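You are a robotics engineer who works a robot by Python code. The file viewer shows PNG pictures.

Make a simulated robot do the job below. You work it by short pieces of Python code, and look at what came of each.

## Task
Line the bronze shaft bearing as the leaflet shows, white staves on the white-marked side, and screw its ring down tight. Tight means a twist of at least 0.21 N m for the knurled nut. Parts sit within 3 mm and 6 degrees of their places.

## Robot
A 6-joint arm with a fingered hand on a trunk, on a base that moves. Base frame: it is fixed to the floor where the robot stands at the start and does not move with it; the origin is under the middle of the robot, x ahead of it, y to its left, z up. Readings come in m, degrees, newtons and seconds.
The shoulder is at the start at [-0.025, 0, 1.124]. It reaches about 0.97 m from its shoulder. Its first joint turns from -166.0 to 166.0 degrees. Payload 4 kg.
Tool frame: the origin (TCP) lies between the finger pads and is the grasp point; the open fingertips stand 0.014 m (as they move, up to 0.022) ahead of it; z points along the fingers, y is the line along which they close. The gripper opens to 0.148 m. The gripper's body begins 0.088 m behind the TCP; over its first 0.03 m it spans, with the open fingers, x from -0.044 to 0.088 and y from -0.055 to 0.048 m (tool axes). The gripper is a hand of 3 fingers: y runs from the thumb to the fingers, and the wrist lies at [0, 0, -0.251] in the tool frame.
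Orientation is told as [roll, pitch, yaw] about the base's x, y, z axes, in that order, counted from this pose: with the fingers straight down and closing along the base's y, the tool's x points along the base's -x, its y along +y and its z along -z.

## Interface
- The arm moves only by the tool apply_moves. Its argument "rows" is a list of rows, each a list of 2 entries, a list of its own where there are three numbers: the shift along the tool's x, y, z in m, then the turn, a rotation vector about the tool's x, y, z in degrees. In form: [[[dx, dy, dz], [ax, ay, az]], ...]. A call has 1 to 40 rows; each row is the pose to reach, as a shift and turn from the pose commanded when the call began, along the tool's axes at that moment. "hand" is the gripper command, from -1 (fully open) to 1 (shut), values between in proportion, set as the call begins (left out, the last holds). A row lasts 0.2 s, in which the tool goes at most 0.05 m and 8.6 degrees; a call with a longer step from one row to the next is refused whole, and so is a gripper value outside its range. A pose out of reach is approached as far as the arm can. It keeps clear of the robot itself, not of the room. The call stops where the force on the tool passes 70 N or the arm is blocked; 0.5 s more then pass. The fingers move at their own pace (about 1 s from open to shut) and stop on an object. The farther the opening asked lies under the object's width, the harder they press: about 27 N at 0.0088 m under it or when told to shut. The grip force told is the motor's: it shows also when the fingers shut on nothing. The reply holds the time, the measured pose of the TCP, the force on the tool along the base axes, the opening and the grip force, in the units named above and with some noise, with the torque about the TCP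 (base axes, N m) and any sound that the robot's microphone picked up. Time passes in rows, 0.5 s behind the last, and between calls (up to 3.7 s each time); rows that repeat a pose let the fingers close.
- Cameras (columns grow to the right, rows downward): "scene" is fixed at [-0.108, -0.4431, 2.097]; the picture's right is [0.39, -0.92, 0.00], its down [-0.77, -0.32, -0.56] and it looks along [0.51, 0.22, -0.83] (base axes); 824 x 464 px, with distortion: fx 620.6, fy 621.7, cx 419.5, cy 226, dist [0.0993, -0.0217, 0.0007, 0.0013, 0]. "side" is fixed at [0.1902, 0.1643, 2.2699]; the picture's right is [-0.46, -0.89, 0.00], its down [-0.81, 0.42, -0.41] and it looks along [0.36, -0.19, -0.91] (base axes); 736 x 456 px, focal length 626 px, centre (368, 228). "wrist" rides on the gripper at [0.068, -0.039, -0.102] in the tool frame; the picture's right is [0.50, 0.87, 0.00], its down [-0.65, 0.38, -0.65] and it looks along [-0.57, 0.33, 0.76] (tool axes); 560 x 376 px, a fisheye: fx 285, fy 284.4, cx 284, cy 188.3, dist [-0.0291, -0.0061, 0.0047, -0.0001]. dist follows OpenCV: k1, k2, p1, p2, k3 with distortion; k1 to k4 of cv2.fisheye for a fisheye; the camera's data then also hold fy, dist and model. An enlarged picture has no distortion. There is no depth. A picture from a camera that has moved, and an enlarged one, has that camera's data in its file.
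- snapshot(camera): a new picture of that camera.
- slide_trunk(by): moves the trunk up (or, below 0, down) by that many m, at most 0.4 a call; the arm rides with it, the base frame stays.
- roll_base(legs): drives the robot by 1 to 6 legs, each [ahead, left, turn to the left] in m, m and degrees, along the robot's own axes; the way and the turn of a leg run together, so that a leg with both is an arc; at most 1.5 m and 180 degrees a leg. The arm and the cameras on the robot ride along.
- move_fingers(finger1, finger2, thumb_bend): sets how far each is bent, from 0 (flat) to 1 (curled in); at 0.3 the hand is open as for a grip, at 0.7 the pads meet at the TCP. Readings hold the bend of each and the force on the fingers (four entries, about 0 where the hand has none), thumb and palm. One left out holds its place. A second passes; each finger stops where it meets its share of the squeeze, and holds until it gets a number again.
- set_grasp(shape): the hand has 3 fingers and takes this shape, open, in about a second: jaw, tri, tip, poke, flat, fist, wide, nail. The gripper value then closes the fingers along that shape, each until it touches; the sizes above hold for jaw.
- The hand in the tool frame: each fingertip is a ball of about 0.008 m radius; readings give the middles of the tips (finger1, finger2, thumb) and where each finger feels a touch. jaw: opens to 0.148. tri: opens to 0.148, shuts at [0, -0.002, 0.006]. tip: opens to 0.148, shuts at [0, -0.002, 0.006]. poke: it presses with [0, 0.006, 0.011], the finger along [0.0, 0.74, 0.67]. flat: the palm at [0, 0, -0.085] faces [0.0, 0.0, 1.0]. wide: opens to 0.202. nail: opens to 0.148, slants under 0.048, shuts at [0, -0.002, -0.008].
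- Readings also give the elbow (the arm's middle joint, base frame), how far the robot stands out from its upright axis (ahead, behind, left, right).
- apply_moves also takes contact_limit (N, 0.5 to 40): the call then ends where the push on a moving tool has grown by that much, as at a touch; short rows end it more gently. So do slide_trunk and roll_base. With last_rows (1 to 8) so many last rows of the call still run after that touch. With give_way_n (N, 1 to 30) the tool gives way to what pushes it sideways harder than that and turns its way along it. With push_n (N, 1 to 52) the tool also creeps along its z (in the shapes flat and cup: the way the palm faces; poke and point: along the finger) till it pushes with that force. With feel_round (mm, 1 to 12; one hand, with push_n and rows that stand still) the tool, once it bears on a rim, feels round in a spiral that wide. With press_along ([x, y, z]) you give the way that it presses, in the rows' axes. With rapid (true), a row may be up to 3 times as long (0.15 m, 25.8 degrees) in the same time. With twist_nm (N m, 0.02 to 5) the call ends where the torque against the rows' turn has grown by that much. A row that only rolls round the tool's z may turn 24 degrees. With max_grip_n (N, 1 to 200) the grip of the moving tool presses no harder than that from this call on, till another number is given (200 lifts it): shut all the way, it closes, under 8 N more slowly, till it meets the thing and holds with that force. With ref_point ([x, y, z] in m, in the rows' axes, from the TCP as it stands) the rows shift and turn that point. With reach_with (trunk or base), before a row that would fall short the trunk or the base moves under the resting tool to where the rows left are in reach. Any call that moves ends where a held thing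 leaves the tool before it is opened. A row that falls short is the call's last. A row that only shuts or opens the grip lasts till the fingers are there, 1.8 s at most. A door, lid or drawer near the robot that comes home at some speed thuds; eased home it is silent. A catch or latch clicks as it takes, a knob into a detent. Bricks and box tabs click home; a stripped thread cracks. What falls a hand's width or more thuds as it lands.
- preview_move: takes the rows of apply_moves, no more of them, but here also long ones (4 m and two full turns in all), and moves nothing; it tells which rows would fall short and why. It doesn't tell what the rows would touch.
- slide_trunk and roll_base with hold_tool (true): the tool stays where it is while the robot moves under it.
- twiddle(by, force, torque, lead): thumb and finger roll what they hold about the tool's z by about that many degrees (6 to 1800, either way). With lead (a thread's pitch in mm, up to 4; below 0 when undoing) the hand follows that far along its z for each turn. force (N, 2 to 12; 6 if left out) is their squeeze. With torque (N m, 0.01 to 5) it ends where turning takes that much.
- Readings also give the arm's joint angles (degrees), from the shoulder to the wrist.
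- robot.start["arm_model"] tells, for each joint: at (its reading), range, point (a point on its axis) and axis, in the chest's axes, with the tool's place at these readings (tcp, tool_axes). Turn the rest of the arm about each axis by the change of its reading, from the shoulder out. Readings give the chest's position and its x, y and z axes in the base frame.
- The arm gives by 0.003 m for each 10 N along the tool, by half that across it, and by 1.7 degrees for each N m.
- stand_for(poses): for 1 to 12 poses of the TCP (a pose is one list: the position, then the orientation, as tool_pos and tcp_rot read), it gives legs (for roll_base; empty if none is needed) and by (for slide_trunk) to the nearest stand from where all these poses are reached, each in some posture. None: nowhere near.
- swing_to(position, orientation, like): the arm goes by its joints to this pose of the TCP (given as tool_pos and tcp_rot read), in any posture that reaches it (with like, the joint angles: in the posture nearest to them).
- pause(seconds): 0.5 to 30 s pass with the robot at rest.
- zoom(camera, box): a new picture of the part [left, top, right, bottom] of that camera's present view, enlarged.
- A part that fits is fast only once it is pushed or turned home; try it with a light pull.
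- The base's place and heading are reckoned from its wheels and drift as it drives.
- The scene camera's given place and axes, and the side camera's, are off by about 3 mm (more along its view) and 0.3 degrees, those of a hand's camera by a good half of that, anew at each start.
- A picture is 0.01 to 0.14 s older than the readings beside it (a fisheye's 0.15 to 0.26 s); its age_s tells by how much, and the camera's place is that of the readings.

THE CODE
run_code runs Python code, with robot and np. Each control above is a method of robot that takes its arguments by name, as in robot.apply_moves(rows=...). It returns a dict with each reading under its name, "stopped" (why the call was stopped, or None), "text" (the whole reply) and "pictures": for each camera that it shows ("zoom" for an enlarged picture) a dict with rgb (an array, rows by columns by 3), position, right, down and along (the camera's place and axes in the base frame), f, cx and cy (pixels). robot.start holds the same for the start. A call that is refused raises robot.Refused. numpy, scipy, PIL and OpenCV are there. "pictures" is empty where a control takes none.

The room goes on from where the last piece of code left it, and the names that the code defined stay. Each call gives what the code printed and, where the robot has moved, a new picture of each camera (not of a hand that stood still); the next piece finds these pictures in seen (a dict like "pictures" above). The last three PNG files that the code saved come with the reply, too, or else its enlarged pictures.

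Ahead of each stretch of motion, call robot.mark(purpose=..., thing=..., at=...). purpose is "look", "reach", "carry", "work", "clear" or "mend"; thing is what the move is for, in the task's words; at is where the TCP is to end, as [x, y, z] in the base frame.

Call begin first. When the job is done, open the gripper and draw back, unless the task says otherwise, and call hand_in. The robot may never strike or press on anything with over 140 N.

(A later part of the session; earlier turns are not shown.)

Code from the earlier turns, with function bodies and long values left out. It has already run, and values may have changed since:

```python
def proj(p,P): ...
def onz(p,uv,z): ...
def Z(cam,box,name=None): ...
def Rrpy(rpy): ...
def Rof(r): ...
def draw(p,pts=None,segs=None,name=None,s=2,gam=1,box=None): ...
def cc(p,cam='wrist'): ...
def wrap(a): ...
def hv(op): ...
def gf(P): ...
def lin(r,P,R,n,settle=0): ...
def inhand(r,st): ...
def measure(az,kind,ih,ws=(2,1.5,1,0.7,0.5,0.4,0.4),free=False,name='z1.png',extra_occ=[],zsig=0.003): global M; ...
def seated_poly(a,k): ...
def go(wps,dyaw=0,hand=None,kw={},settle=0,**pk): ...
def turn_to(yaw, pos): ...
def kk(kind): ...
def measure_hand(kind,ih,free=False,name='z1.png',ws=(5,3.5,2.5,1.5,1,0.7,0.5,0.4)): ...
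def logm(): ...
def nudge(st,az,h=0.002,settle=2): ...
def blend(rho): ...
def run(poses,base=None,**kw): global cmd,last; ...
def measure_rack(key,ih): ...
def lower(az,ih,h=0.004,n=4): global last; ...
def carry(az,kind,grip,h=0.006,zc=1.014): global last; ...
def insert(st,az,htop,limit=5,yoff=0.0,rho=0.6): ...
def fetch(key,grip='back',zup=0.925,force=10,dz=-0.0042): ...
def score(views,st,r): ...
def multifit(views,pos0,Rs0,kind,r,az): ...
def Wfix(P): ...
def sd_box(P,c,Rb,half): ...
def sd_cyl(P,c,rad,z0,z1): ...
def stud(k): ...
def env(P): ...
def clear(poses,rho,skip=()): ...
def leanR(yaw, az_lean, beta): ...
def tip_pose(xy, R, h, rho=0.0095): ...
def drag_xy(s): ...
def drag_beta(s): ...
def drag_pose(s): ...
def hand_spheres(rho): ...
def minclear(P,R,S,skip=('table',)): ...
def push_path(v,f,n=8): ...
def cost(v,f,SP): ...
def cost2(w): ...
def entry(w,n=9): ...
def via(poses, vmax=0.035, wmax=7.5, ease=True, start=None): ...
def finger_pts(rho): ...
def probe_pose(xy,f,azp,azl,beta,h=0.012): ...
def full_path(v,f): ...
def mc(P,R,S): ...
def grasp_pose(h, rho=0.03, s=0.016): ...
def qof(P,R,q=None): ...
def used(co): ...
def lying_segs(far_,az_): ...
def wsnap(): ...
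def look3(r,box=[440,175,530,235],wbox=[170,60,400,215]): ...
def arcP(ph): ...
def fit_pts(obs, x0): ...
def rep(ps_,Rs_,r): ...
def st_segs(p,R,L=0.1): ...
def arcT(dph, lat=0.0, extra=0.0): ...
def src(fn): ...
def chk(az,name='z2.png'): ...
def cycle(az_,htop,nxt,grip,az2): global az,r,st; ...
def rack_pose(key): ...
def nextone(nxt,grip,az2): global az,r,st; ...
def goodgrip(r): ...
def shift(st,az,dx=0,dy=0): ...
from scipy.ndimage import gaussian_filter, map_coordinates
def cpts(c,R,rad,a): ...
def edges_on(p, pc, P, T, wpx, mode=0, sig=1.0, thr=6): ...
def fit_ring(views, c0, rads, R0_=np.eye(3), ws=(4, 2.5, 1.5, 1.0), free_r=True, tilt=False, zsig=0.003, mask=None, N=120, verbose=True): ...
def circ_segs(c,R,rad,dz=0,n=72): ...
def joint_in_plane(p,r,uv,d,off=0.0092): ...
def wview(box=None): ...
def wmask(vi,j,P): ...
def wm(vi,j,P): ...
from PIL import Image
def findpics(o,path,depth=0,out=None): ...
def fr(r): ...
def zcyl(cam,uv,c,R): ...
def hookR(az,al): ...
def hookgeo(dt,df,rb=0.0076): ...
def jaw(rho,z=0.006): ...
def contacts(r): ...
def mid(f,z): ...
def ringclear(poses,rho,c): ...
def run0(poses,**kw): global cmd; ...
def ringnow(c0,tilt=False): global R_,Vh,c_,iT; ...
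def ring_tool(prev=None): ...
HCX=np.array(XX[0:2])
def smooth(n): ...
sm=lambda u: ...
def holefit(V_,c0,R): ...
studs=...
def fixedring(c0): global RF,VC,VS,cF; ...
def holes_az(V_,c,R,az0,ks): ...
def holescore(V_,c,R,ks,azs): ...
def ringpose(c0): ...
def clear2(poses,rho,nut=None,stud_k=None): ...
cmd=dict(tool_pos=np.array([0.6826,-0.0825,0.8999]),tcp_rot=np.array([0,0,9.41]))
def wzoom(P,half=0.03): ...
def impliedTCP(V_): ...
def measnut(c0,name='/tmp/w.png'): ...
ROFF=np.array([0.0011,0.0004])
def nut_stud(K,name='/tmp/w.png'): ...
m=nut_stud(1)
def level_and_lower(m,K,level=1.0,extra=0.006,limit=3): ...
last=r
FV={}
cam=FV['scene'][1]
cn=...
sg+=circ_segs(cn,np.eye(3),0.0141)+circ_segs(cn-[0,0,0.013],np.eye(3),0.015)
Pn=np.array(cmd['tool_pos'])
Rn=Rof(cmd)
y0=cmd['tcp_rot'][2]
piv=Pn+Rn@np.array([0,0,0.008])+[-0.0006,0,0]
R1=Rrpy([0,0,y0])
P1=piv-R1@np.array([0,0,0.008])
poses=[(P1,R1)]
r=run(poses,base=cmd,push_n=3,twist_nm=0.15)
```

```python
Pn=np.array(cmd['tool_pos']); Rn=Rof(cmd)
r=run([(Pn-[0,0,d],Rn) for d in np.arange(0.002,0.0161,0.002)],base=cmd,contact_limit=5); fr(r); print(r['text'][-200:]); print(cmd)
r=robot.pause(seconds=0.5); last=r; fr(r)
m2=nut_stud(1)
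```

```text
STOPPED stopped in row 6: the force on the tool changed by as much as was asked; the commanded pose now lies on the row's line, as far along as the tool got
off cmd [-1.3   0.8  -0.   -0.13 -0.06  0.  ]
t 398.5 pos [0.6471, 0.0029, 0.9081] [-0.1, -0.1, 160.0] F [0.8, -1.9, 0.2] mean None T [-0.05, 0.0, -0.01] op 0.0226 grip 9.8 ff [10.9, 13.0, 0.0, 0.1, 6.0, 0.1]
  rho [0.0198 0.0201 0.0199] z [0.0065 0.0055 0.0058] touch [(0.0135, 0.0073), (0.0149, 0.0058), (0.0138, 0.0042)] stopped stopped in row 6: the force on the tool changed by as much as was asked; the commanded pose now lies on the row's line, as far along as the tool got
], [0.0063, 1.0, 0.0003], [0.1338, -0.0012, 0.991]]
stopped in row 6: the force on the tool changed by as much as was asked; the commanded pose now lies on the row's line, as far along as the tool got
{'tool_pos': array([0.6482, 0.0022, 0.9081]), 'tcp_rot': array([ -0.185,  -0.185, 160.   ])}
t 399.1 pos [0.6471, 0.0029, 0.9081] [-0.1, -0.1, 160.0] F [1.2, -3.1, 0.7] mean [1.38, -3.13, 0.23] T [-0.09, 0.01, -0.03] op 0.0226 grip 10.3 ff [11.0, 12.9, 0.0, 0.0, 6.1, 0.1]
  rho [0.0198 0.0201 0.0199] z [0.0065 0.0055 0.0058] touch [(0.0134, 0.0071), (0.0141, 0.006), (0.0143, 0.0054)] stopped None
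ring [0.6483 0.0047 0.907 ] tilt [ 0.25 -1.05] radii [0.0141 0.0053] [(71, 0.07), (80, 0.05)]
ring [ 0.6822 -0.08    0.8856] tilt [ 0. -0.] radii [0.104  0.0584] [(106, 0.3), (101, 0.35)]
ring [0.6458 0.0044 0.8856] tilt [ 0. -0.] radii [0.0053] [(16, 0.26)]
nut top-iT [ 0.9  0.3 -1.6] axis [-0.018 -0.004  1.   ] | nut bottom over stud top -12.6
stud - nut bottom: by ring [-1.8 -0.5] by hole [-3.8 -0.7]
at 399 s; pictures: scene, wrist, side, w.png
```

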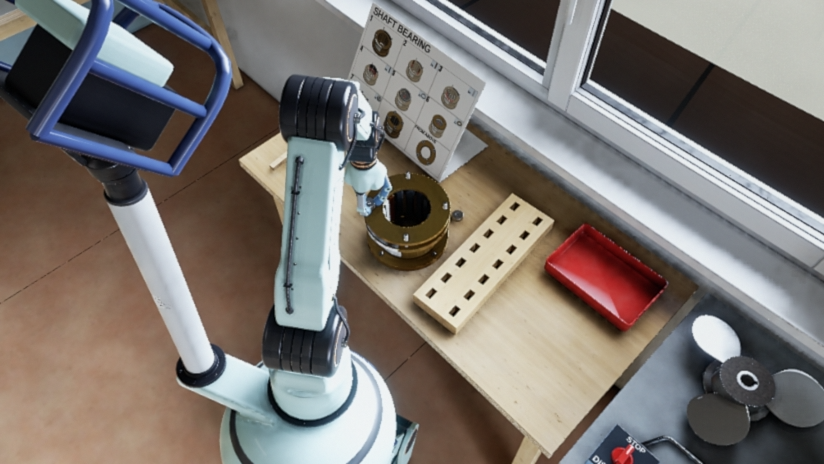

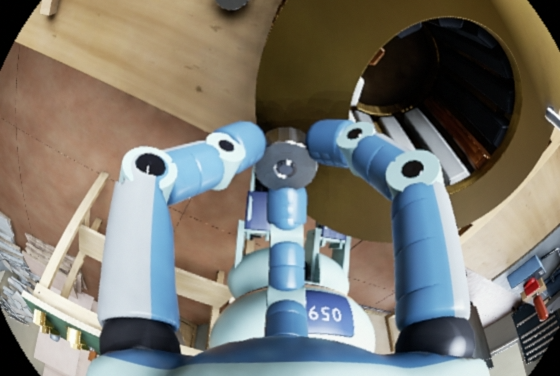

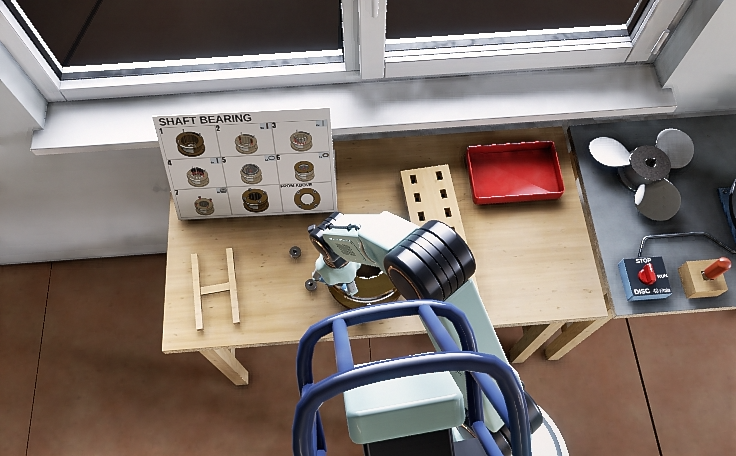

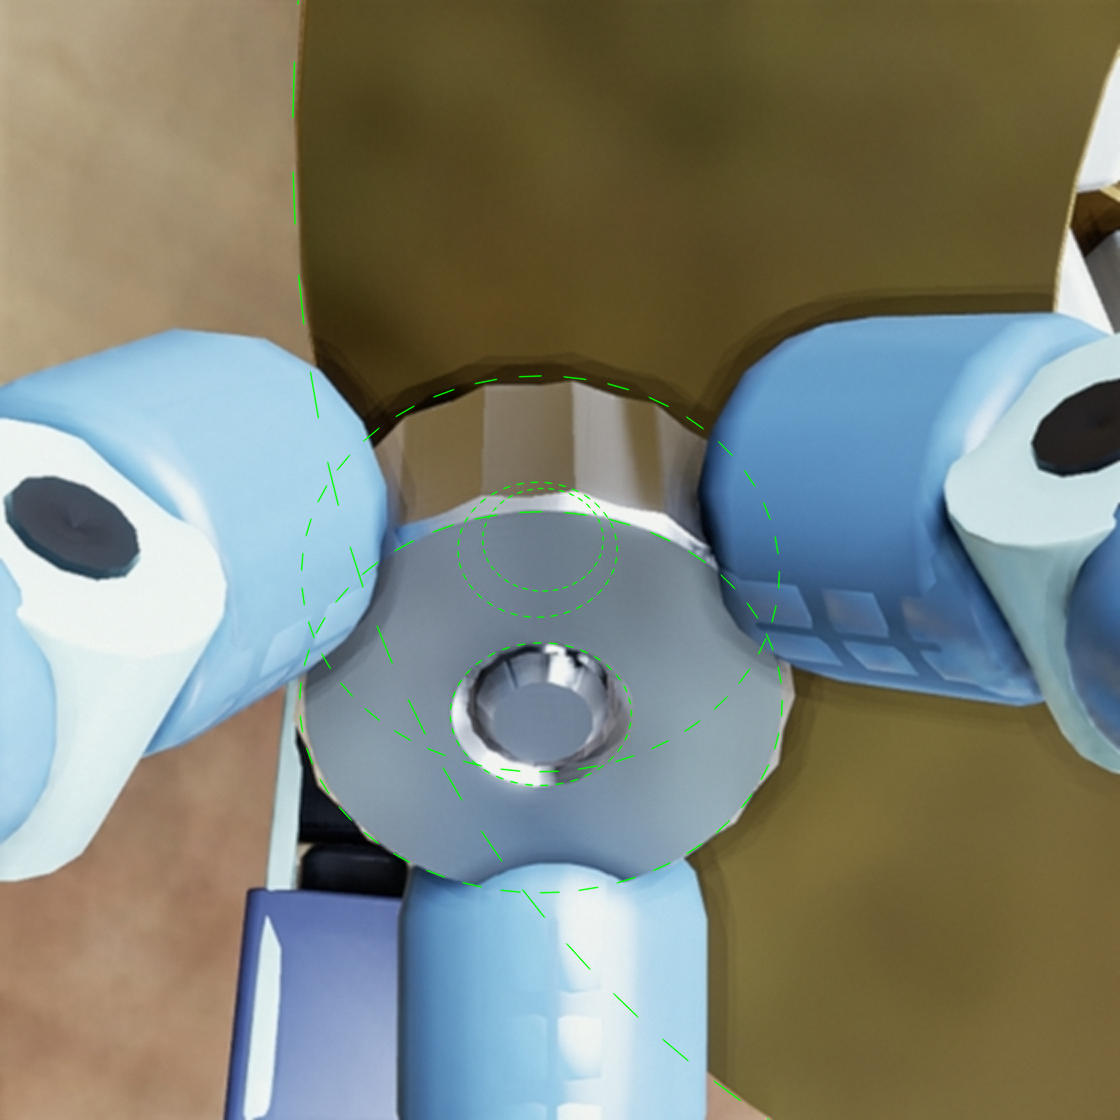

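```python
r=robot.twiddle(by=360,lead=1.25,force=6,torque=0.12); last=r
print(r['text'])
cmd=dict(tool_pos=np.array(r['tool_pos']),tcp_rot=np.array(r['tcp_rot']))
Vn_=wzoom(np.r_[studs[1],0.900],0.033); Image.fromarray(Vn_[0]['rgb']).resize((1120,1120),Image.LANCZOS).save('/tmp/w.png')
```

```text
time_s: 424.9
tool_pos: [0.6456, 0.003, 0.9071]
tcp_rot: [0.1, -0.2, 159.9]
wrist_force: [0.5, 0.3, 0.4]
mean force: [-0.01, 0.03, -0.08]
ft_torque: [0.01, -0.02, -0.02]
opening: 0.0331
grasp_force: 0.0
shape: tip
bend: [0.61, 0.61, 0.61]
finger forces: [0.0, 0.0, 0.0, 0.0, 0.0, 0.0]
fingertips: [[0.0207, 0.0138, 0.0053], [-0.0216, 0.0124, 0.0056], [-0.0001, -0.0246, 0.0062]]
joint angles: [-14.5, 23.2, 0.0, 116.5, -3.5, 33.2, 127.1]
elbow: [0.439, -0.0583, 1.4275]
trunk travel left (down, up): [-0.274, 0.043]
robot x, y, heading: [0.2405, -0.1037, -0.4]
stands out: [0.51, 0.279, 0.35, 0.26]
chest position: [0.1879, -0.1041, 1.1298]
chest axes: [[0.991, -0.0062, -0.1336], [0.0062, 1.0, 0.0], [0.1336, -0.0008, 0.991]]
fingers rolled: 360.0
strokes: 3
at 425 s; pictures: scene, wrist, side, w.png
```

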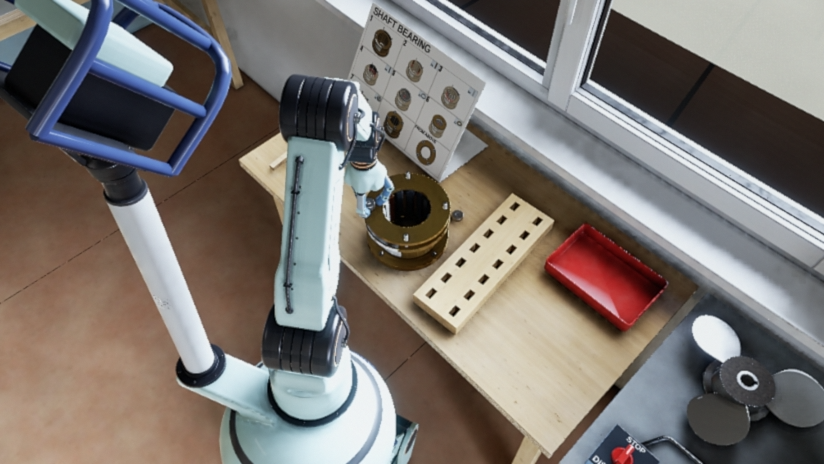

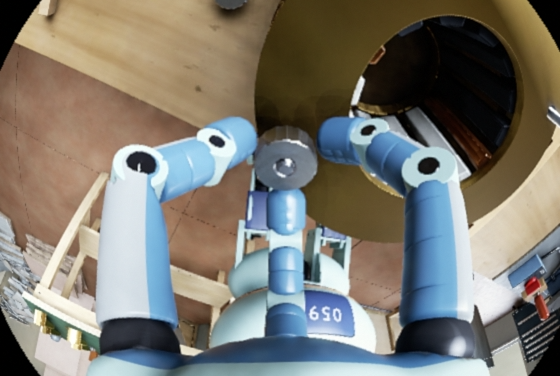

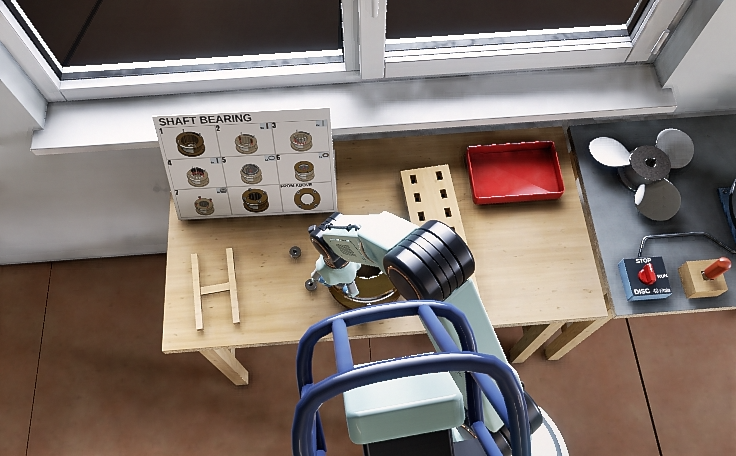

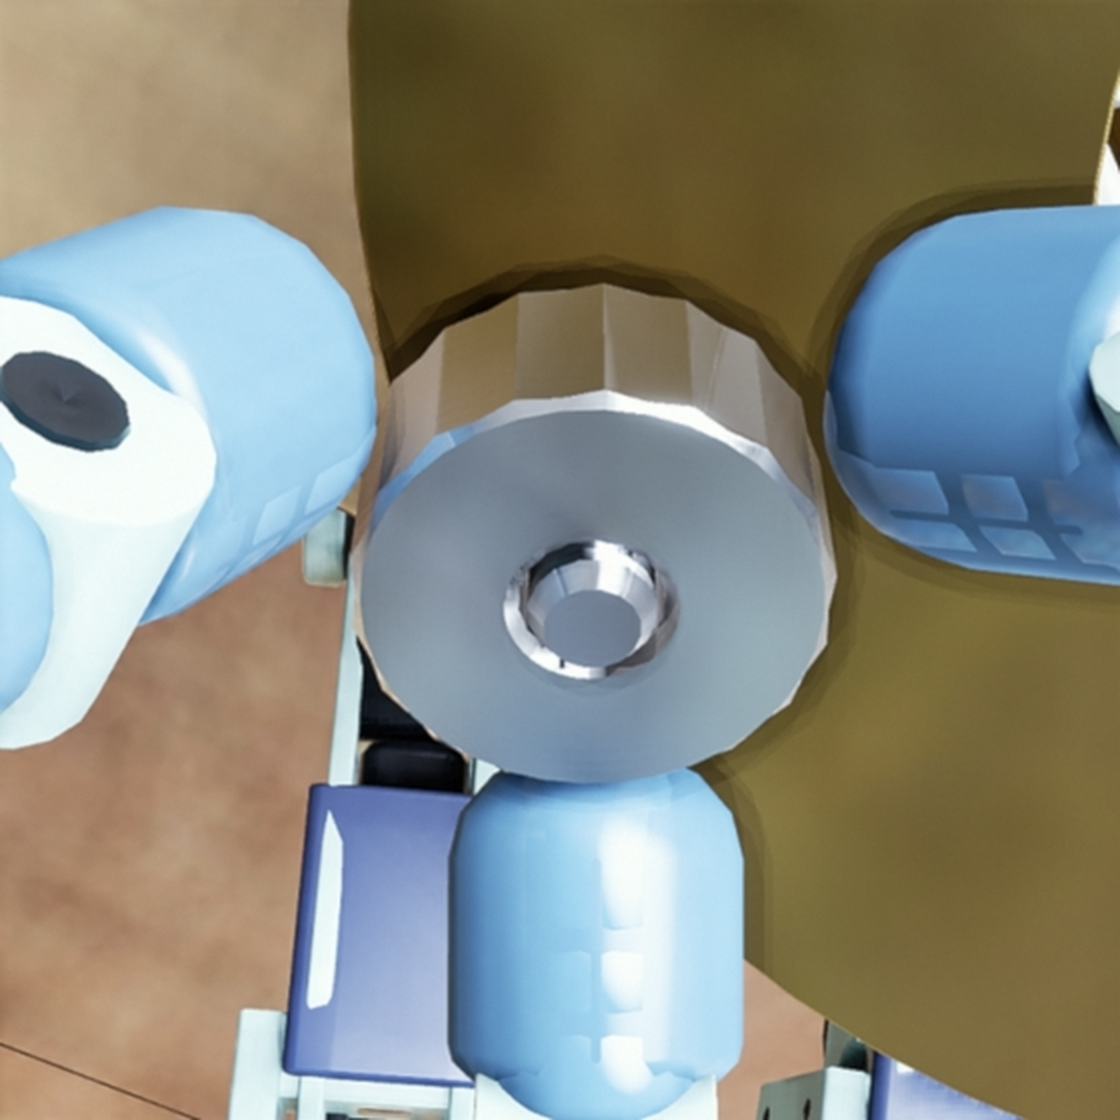

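```python
def nutrel(name='/tmp/w.png',ringtoo=True):
    """nut's top centre against the TCP (tool axes, mm) and its gap over the bronze ring"""
    Rt=Rof(last)
    V_=wzoom(np.array(cmd['tool_pos'])+[0,0,-0.008],0.03); iT=impliedTCP(V_)
    cn,Rn_,rr=fit_ring([V_],iT+Rt@np.array([0,0,0.002]),[(0.0141,0)],free_r=False,tilt=False,zsig=0.003,ws=(2.5,1.5,0.8,0.4),N=96,verbose=False)
    rel=Rt.T@(cn-iT); out=dict(rel=rel,cn=cn,iT=iT,V=V_)
    draw(V_[1],segs=circ_segs(cn,np.eye(3),0.0141),name=name)
    print('nut top in tool mm',(rel*1000).round(1),'world',(cn-iT+np.array(cmd['tool_pos'])).round(4))
    return out
o=nutrel()
print('in grip at yaw -20:',(Rrpy([0,0,-20.1]).T@(m['cn']-m['iT'])*1000).round(1))
print(last['joint angles'])
```

```text
nut top in tool mm [ 4.  -2.9 -1.3] world [0.6503 0.0044 0.9084]
in grip at yaw -20: [ 0.1 -1.3  1.1]
[-14.5, 23.2, 0.0, 116.5, -3.5, 33.2, 127.1]
at 425 s; pictures: w.png
```

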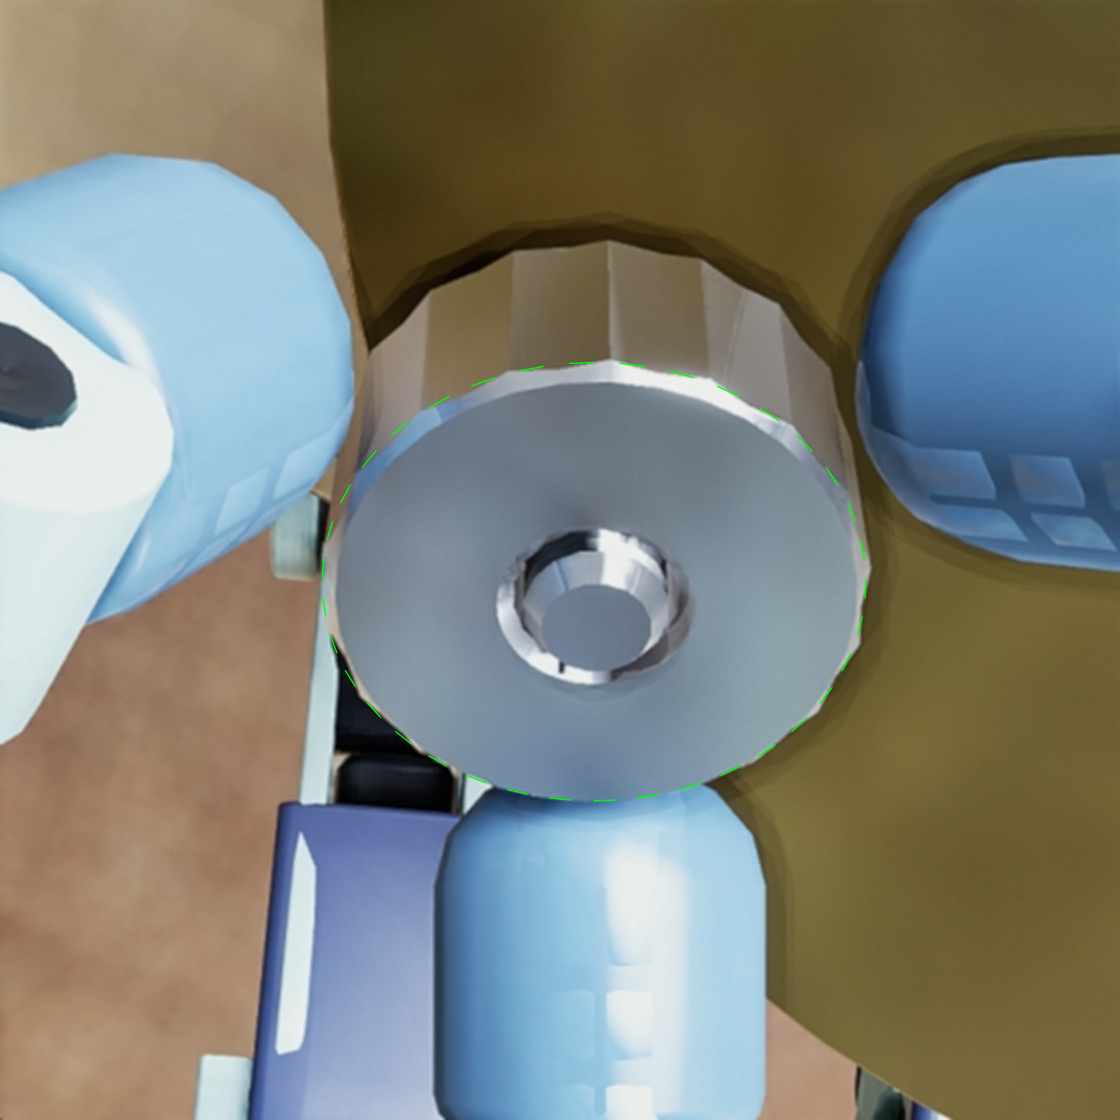

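```python
def nutrel(name='/tmp/w.png',z0=0.002):
    Rt=Rof(last)
    V_=wzoom(np.array(cmd['tool_pos'])+[0,0,-0.008],0.03); iT=impliedTCP(V_)
    g=gaussian_filter(V_[0]['rgb'].astype(float),(0.8,0.8,0)); a=np.linspace(0,2*np.pi,72,endpoint=False); u=np.c_[np.cos(a),np.sin(a),0*a]
    def sc(c):
        s=0
        for rad,w in ((0.0141,1.0),(0.0053,0.7)):
            v=[]
            for rr in (rad-0.0002,rad+0.0002):
                uv=proj(V_[1],c+u*rr); v.append(np.stack([map_coordinates(g[...,ch],[uv[:,1],uv[:,0]],order=1,mode='nearest') for ch in range(3)],-1))
            s+=w*np.sqrt(np.abs(v[0]-v[1]).sum(-1)).mean()
            if rad>0.01:   # the top face is even just inside its edge
                uv=proj(V_[1],c+u*(rad-0.0008)); v3=np.stack([map_coordinates(g[...,ch],[uv[:,1],uv[:,0]],order=1,mode='nearest') for ch in range(3)],-1)
                s-=np.sqrt(np.abs(v[0]-v3).sum(-1)).mean()
        return s
    c0=iT+Rt@np.array([0,-0.001,z0]); los=c0-V_[1]['position']; los/=np.linalg.norm(los)
    best=max(((sc(c0+[dx,dy,0]+los*dl),dx,dy,dl) for dx in np.arange(-0.003,0.0031,0.0004) for dy in np.arange(-0.003,0.0031,0.0004) for dl in (-0.003,0,0.003)))
    c1=c0+[best[1],best[2],0]+los*best[3]
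    cn,_,_=fit_ring([V_],c1,[(0.0141,0),(0.0053,0)],free_r=False,tilt=False,zsig=0.003,ws=(0.5,0.35,0.3),N=96,verbose=False)
    rel=Rt.T@(cn-iT); out=dict(rel=rel,cn=cn,iT=iT,V=V_)
    draw(V_[1],segs=circ_segs(cn,np.eye(3),0.0141)+circ_segs(cn,np.eye(3),0.0053),name=name)
    print('nut top in tool mm',(rel*1000).round(1),'world',(cn-iT+np.array(cmd['tool_pos'])).round(4))
    return out
o=nutrel()
```

```text
nut top in tool mm [ 1.1 -1.2  2.3] world [0.6471 0.0038 0.9048]
at 425 s; pictures: w.png
```

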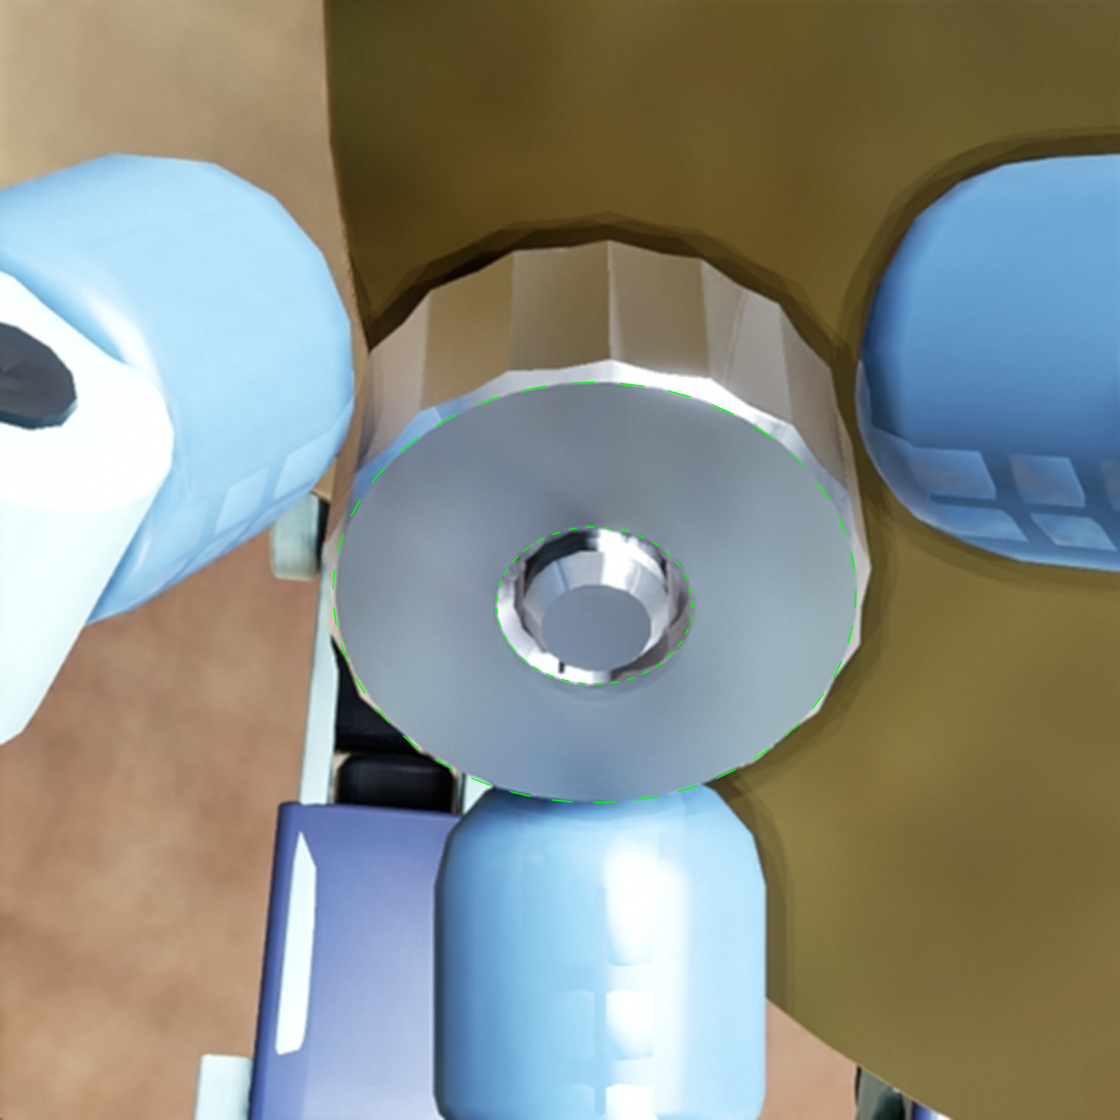

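```python
def ramp(total,first=(10,20),lastst=(18,9),step=24.0):
    """cumulative angles of one wrist stroke, eased at both ends"""
    s=np.sign(total); T=abs(total); f=list(first); l=list(lastst)
    if T<sum(f)+sum(l)+5:
        n=max(1,int(np.ceil(T/16))); return list(s*T*np.arange(1,n+1)/n)
    mid=T-sum(f)-sum(l); n=int(np.ceil(mid/step)); return list(s*np.cumsum(f+[mid/n]*n+l))
def rollcall(angles,shift=(0,0,0),lead=0.0,**kw):
    """roll about the tool's z; shift is a base-frame move spread over the rows; lead in m per turn along the tool's z"""
    global cmd,last
    P0=np.array(cmd['tool_pos']); R0_=Rof(cmd); sh=R0_.T@np.array(shift,float); T=angles[-1] if angles[-1]!=0 else 1
    rows=[[[float(v) for v in sh*(a/T if angles[-1]!=0 else 1)+np.array([0,0,lead*a/360])],[0,0,float(a)]] for a in angles]
    q0=last['joint angles'][6]
    r=robot.apply_moves(rows=rows,**kw); last=r
    a=angles[-1] if not r['stopped'] else r['joint angles'][6]-q0
    P1=P0+R0_@(sh*(a/T if angles[-1]!=0 else 1)+np.array([0,0,lead*a/360]))
    cmd=dict(tool_pos=P1,tcp_rot=np.array([0,0,wrap(cmd['tcp_rot'][2]-a)]))
    return r,a
def brief(r): print('t',r['time_s'],'pos',r['tool_pos'],'q7',r['joint angles'][6],'F',r['wrist_force'],'Tz',r['ft_torque'][2],'op',r['opening'],'ff',[r['finger forces'][i] for i in (0,1,4)],r['stopped'] or '',r.get('sound',''))
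print(wrap(200),wrap(-200))
cmd=dict(tool_pos=np.array([0.6456,0.003,0.9071]),tcp_rot=np.array([0,0,159.9]))
Q0,Q1=-163,165
r,a=rollcall(ramp(Q0-last['joint angles'][6]),shift=(0.0011,-0.0003,0),hand=hv(0.037)); brief(r)
o=nutrel()
```

```text
-160 160
t 428.1 pos [0.6481, 0.0029, 0.9073] q7 -163.1 F [0.4, -1.0, 0.7] Tz 0.01 op 0.0374 ff [0.1, 0.0, 0.0]  
nut top in tool mm [1.2 0.7 2.4] world [0.646  0.0015 0.9047]
at 428 s; pictures: scene, wrist, side, w.png
```

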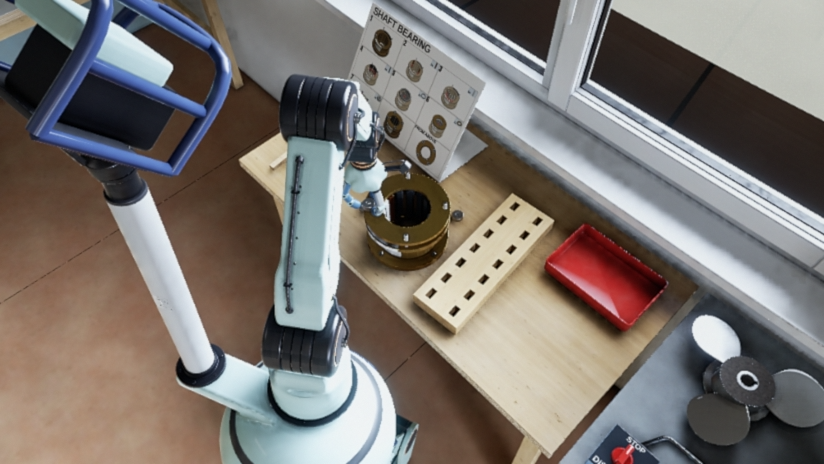

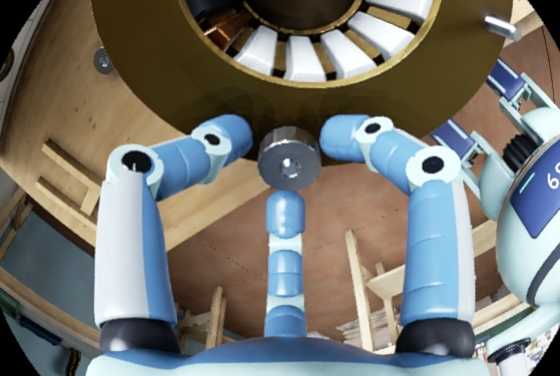

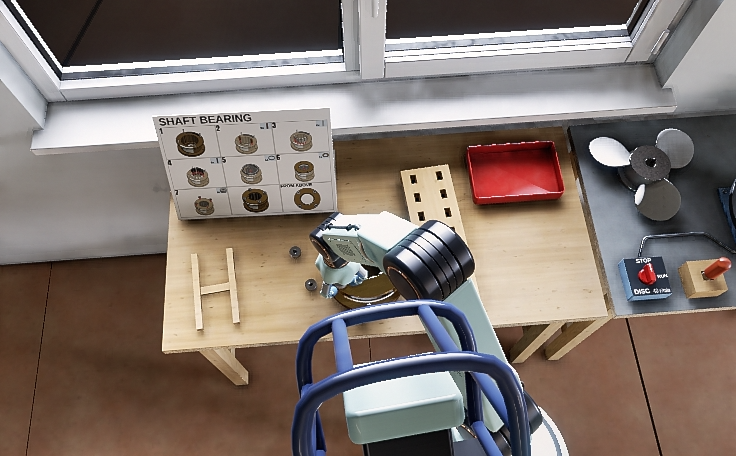

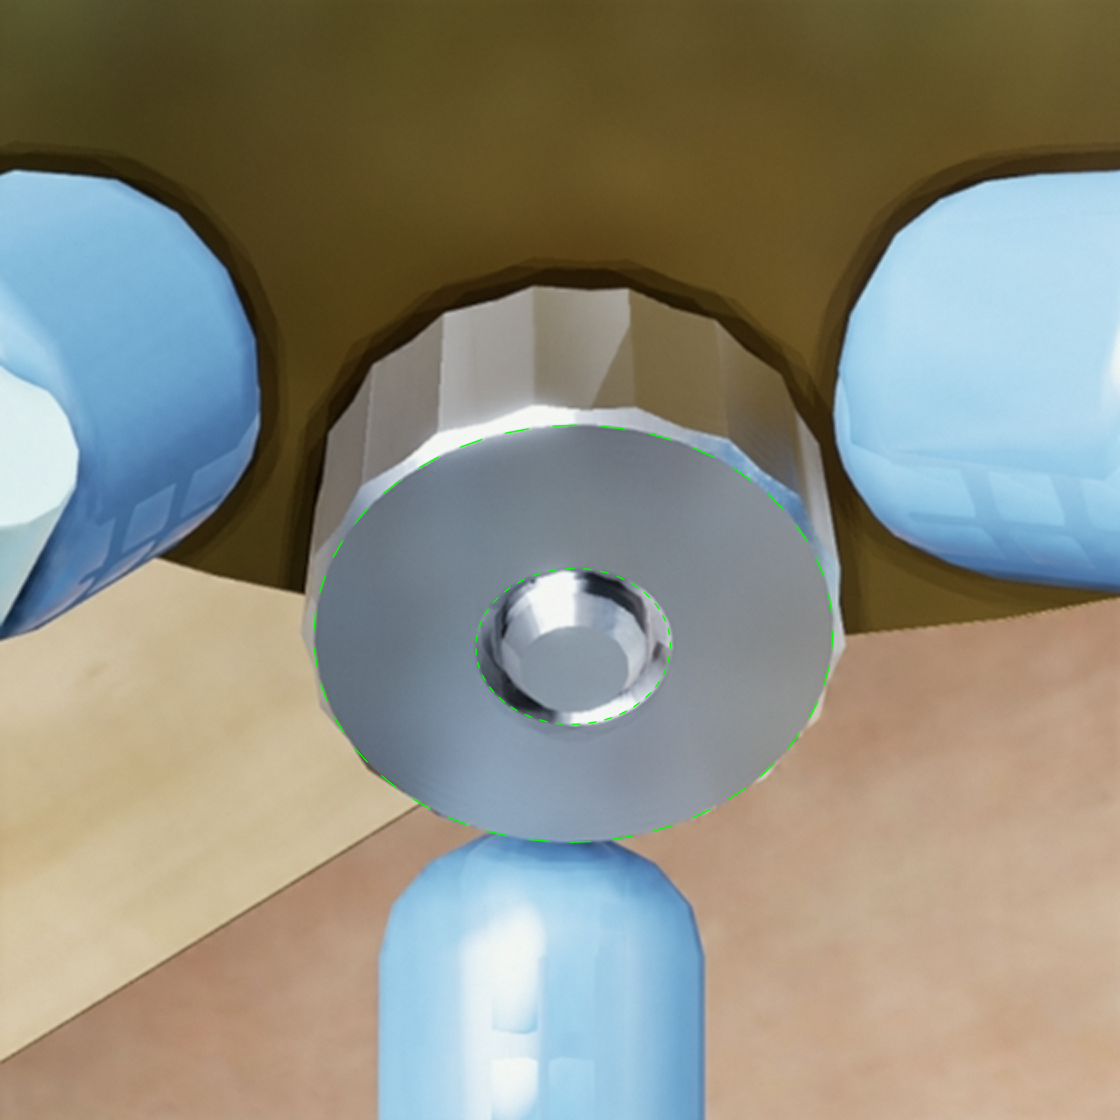

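```python
REF=np.array([0.0001,-0.0013])
def rollcall(angles,shift=(0,0,0),lead=0.0,nshift=None,**kw):
    global cmd,last
    P0=np.array(cmd['tool_pos']); R0_=Rof(cmd); sh=R0_.T@np.array(shift,float); n=len(angles); ns=nshift or n
    ds=[sh*min(1,(i+1)/ns)+np.array([0,0,lead*a/360]) for i,a in enumerate(angles)]
    rows=[[[float(v) for v in d],[0,0,float(a)]] for d,a in zip(ds,angles)]
    q0=last['joint angles'][6]
    r=robot.apply_moves(rows=rows,**kw); last=r
    if r['stopped']:
        a=r['joint angles'][6]-q0; d=sh+np.array([0,0,lead*a/360])
    else: a=angles[-1]; d=ds[-1]
    cmd=dict(tool_pos=P0+R0_@d,tcp_rot=np.array([0,0,wrap(cmd['tcp_rot'][2]-a)]))
    return r,a
def offworld(o,gain=1.0):
    return gain*(Rof(cmd)@np.r_[o['rel'][:2]-REF,0])*[1,1,0]
sh=offworld(o,0.8); print(sh)
r,a=rollcall([0]+ramp(Q1-last['joint angles'][6]),shift=sh,nshift=1,lead=0.00125,hand=1.0,max_grip_n=10,twist_nm=0.12); brief(r); print(a)
o=nutrel()
```

```text
[-0.0016 -0.0009  0.    ]
t 431.8 pos [0.6477, 0.0014, 0.9051] q7 165.0 F [3.2, 0.2, 0.0] Tz 0.03 op 0.0246 ff [9.9, 10.4, 8.5]  
328.1
nut top in tool mm [-0.5 -1.6  2.6] world [0.6462 0.0031 0.9033]
at 432 s; pictures: scene, wrist, side, w.png
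```

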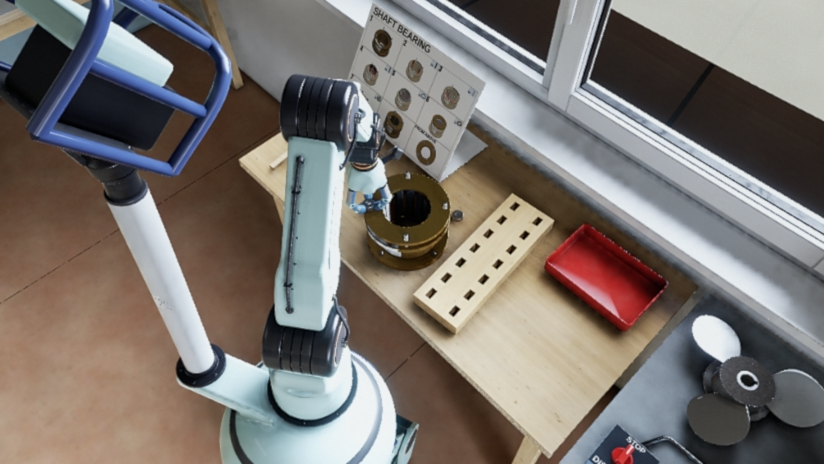

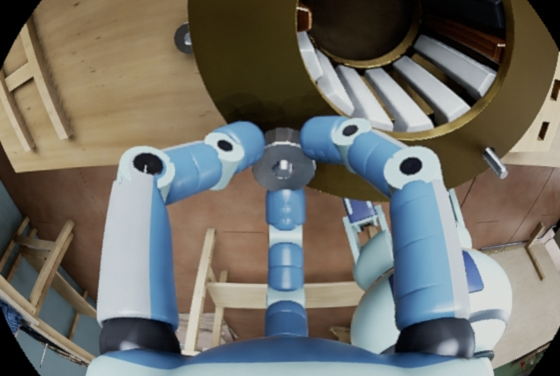

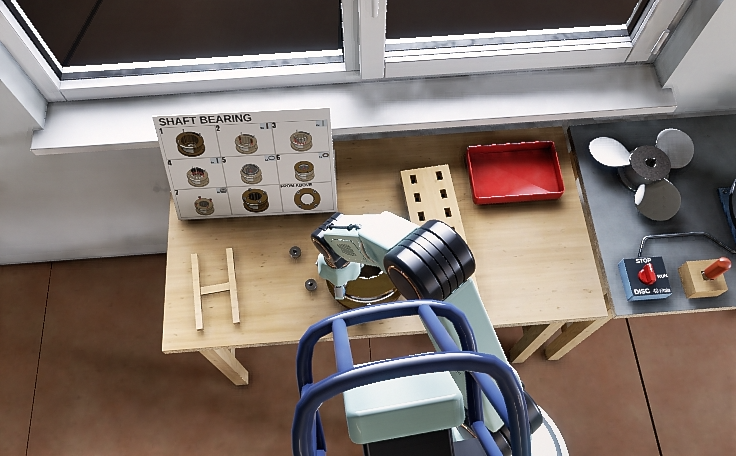

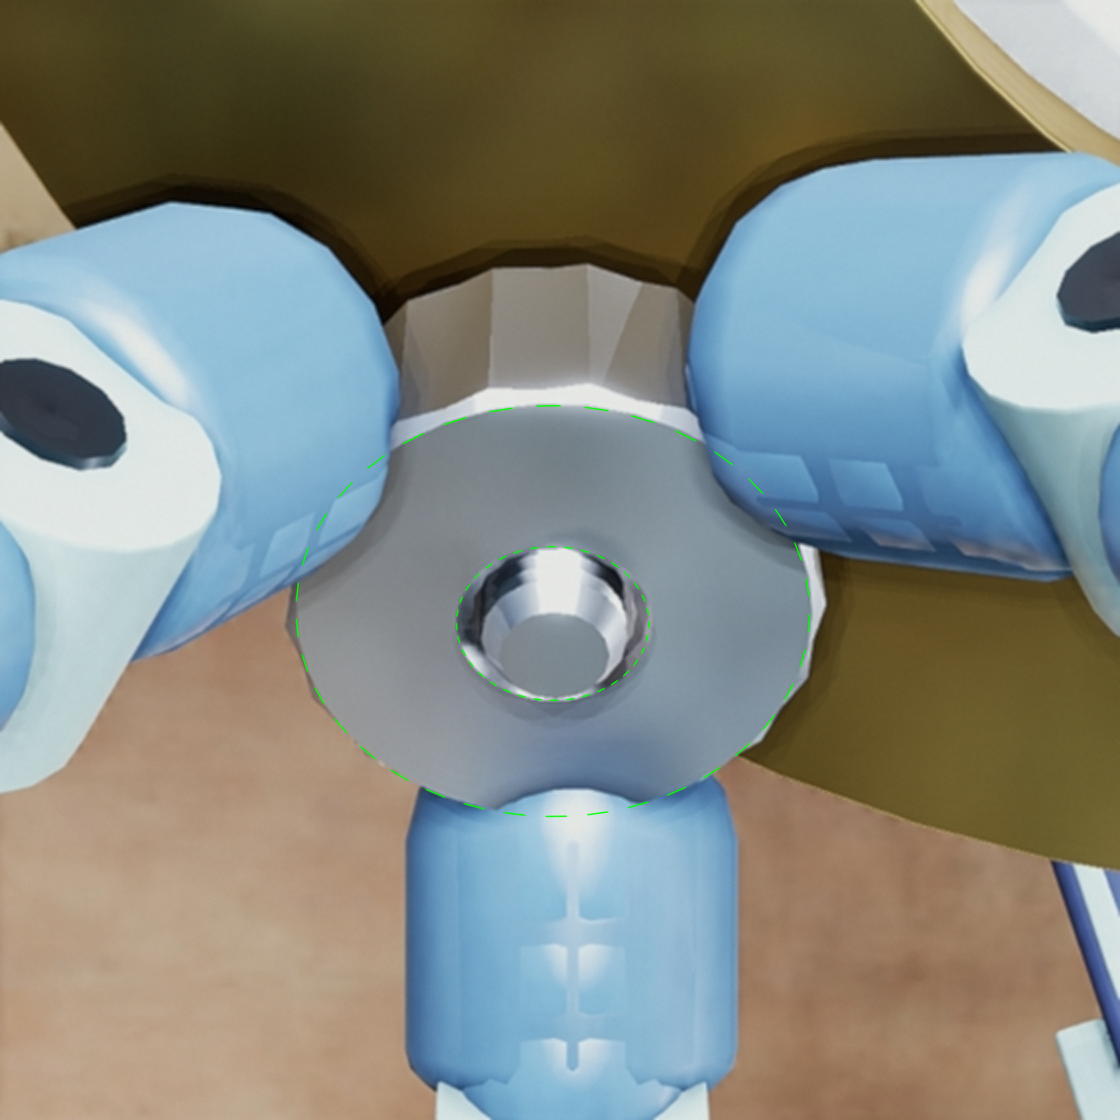

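```python
def windback(shift=(0,0,0),q=None):
    return rollcall([0]+ramp((Q0 if q is None else q)-last['joint angles'][6]),shift=shift,hand=hv(0.037))
def stroke(shift=(0,0,0),tq=0.12):
    return rollcall([0]+ramp(Q1-last['joint angles'][6]),shift=shift,nshift=1,lead=0.00125,hand=1.0,max_grip_n=10,twist_nm=tq)
sh=np.array([0.0004,0,0])
for it in range(5):
    r,a=windback(sh); brief(r); sh=np.zeros(3)
    r,a=stroke(); brief(r); print(' turned',round(a))
    o=nutrel()
    if r['stopped'] or o['rel'][2]<0.0012: break
Z('scene',[345,180,405,220],'/tmp/c.png')
```

```text
t 436.3 pos [0.6452, 0.0004, 0.905] q7 -163.2 F [0.6, 0.3, -0.3] Tz 0.01 op 0.0364 ff [0.0, 0.0, 0.0]  
t 440.3 pos [0.647, -0.0, 0.9034] q7 165.0 F [2.8, -1.7, 0.7] Tz 0.0 op 0.0241 ff [9.4, 10.7, 9.1]  
 turned 328
nut top in tool mm [-0.7 -1.1  2.1] world [0.646  0.003  0.9027]
t 444.8 pos [0.6461, 0.0018, 0.9061] q7 -162.6 F [-0.1, -0.4, 0.9] Tz 0.03 op 0.0366 ff [0.0, 0.1, 0.0]  
t 449.2 pos [0.6467, 0.0007, 0.9028] q7 164.4 F [3.2, -0.8, 0.9] Tz 0.0 op 0.025 ff [9.4, 10.4, 9.3]  
 turned 328
nut top in tool mm [-0.5 -1.4  2.3] world [0.6464 0.003  0.9014]
t 453.7 pos [0.6463, -0.0, 0.9031] q7 -162.9 F [-0.3, -0.8, 0.0] Tz 0.01 op 0.036 ff [0.0, 0.0, 0.0]  
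t 457.6 pos [0.6489, 0.0009, 0.9016] q7 137.2 F [4.3, -3.2, 0.4] Tz 0.08 op 0.0214 ff [8.2, 12.6, 10.1] stopped in row 17: the torque grew by the amount asked; the commanded pose is now the measured one 
 turned 300
nut top in tool mm [-0.8 -0.7  1.4] world [0.6452 0.0028 0.9012]
at 458 s; pictures: scene, wrist, side, w.png, c.png
```

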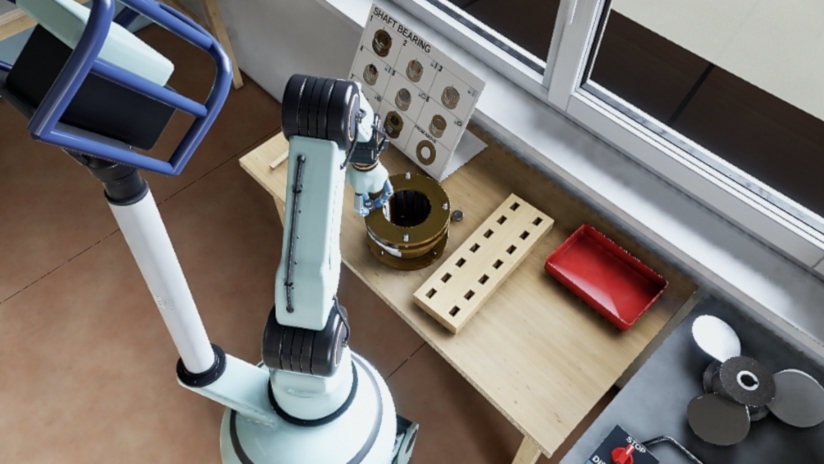

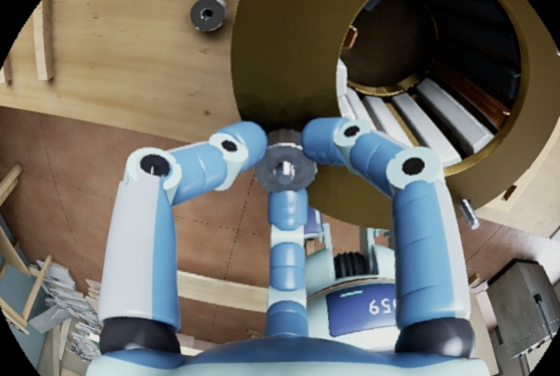

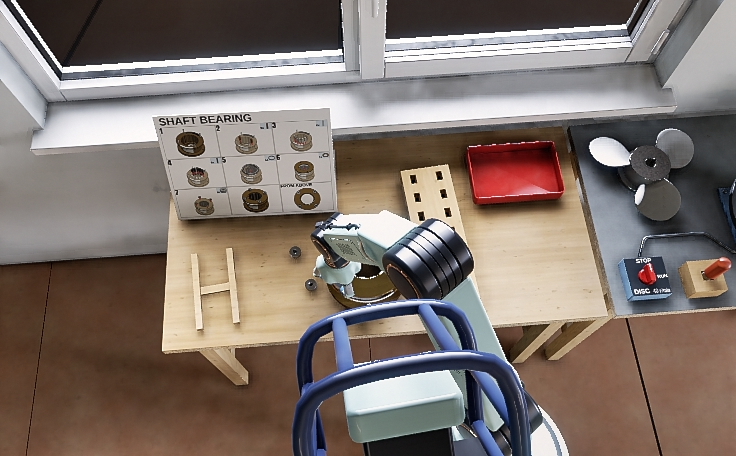

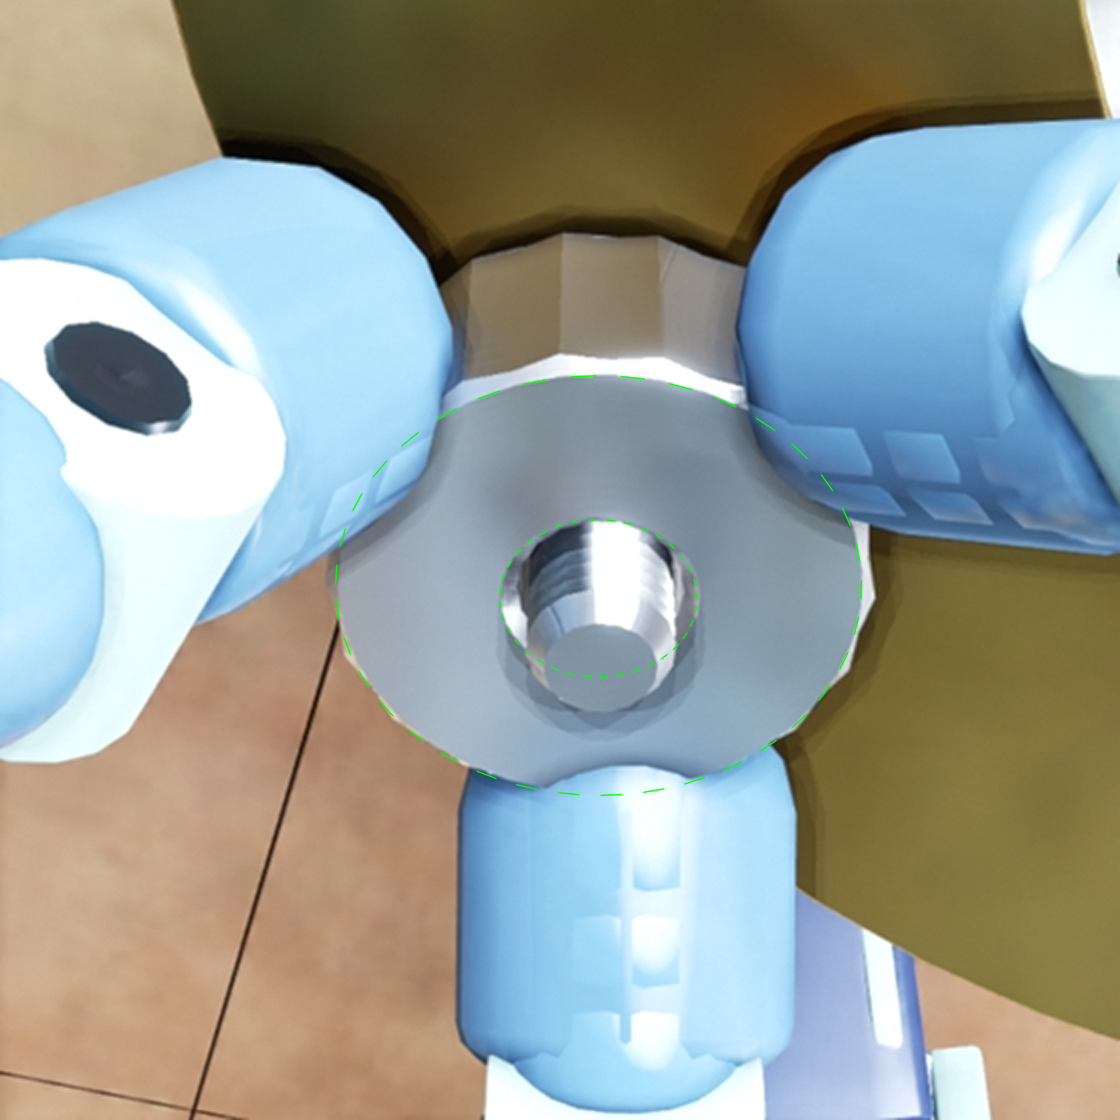

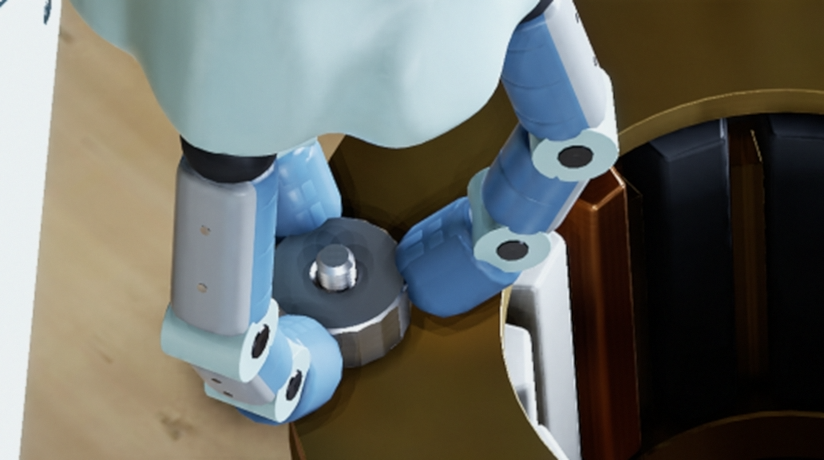

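```python
fixedring([0.6821,-0.081,0.8848])
Vr=wview([200,0,560,300]); iTr=impliedTCP(Vr)
cr,Rr_,_=fit_ring([Vr],np.r_[HCX+ROFF,0.8855]+(iTr-np.array(last['tool_pos'])),[(0.1040,0),(0.0584,0)],free_r=False,tilt=True,zsig=0.002,ws=(4,2.5,1.5,1.0))
zloc=cr[2]-(studs[1]-HCX)@Rr_[:2,2]
print('ring top under TCP',round((iTr[2]-zloc)*1000,1),'nut top under TCP',round(o['rel'][2]*1000,1),'-> nut top over ring',round((iTr[2]-zloc-o['rel'][2])*1000,1))
pz=Z('scene',[356,194,386,214],'/tmp/c.png'); Vc=(pz,cc(pz,'scene'))
for z_ in (0.8986,0.8996,0.9006):
    cn,_,_=fit_ring([Vc],np.r_[studs[1],z_],[(0.0141,0),(0.0053,0)],free_r=False,tilt=False,zsig=1e-6,ws=(1,0.6,0.4),N=96)
cam=Vc[1]
```

```text
ring [ 0.6817 -0.081   0.8851] tilt [-0.18  0.4 ] radii [0.104  0.0584] [(26, 0.12), (52, 0.34), (97, 0.13), (98, 0.15)]
ring [ 0.6816 -0.0806  0.8846] tilt [ 0.31 -3.26] radii [0.104  0.0584] [(52, 0.16), (57, 0.48)]
ring top under TCP 18.8 nut top under TCP 1.4 -> nut top over ring 17.3
ring [0.6468 0.003  0.8986] tilt [ 0. -0.] radii [0.0141 0.0053] [(62, 0.18), (63, 0.12)]
ring [0.6462 0.0026 0.8996] tilt [ 0. -0.] radii [0.0141 0.0053] [(63, 0.15), (65, 0.17)]
ring [0.646  0.0026 0.9006] tilt [-0.  0.] radii [0.0141 0.0053] [(40, 0.2), (67, 0.12)]
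at 458 s; pictures: s.png, c.png
```

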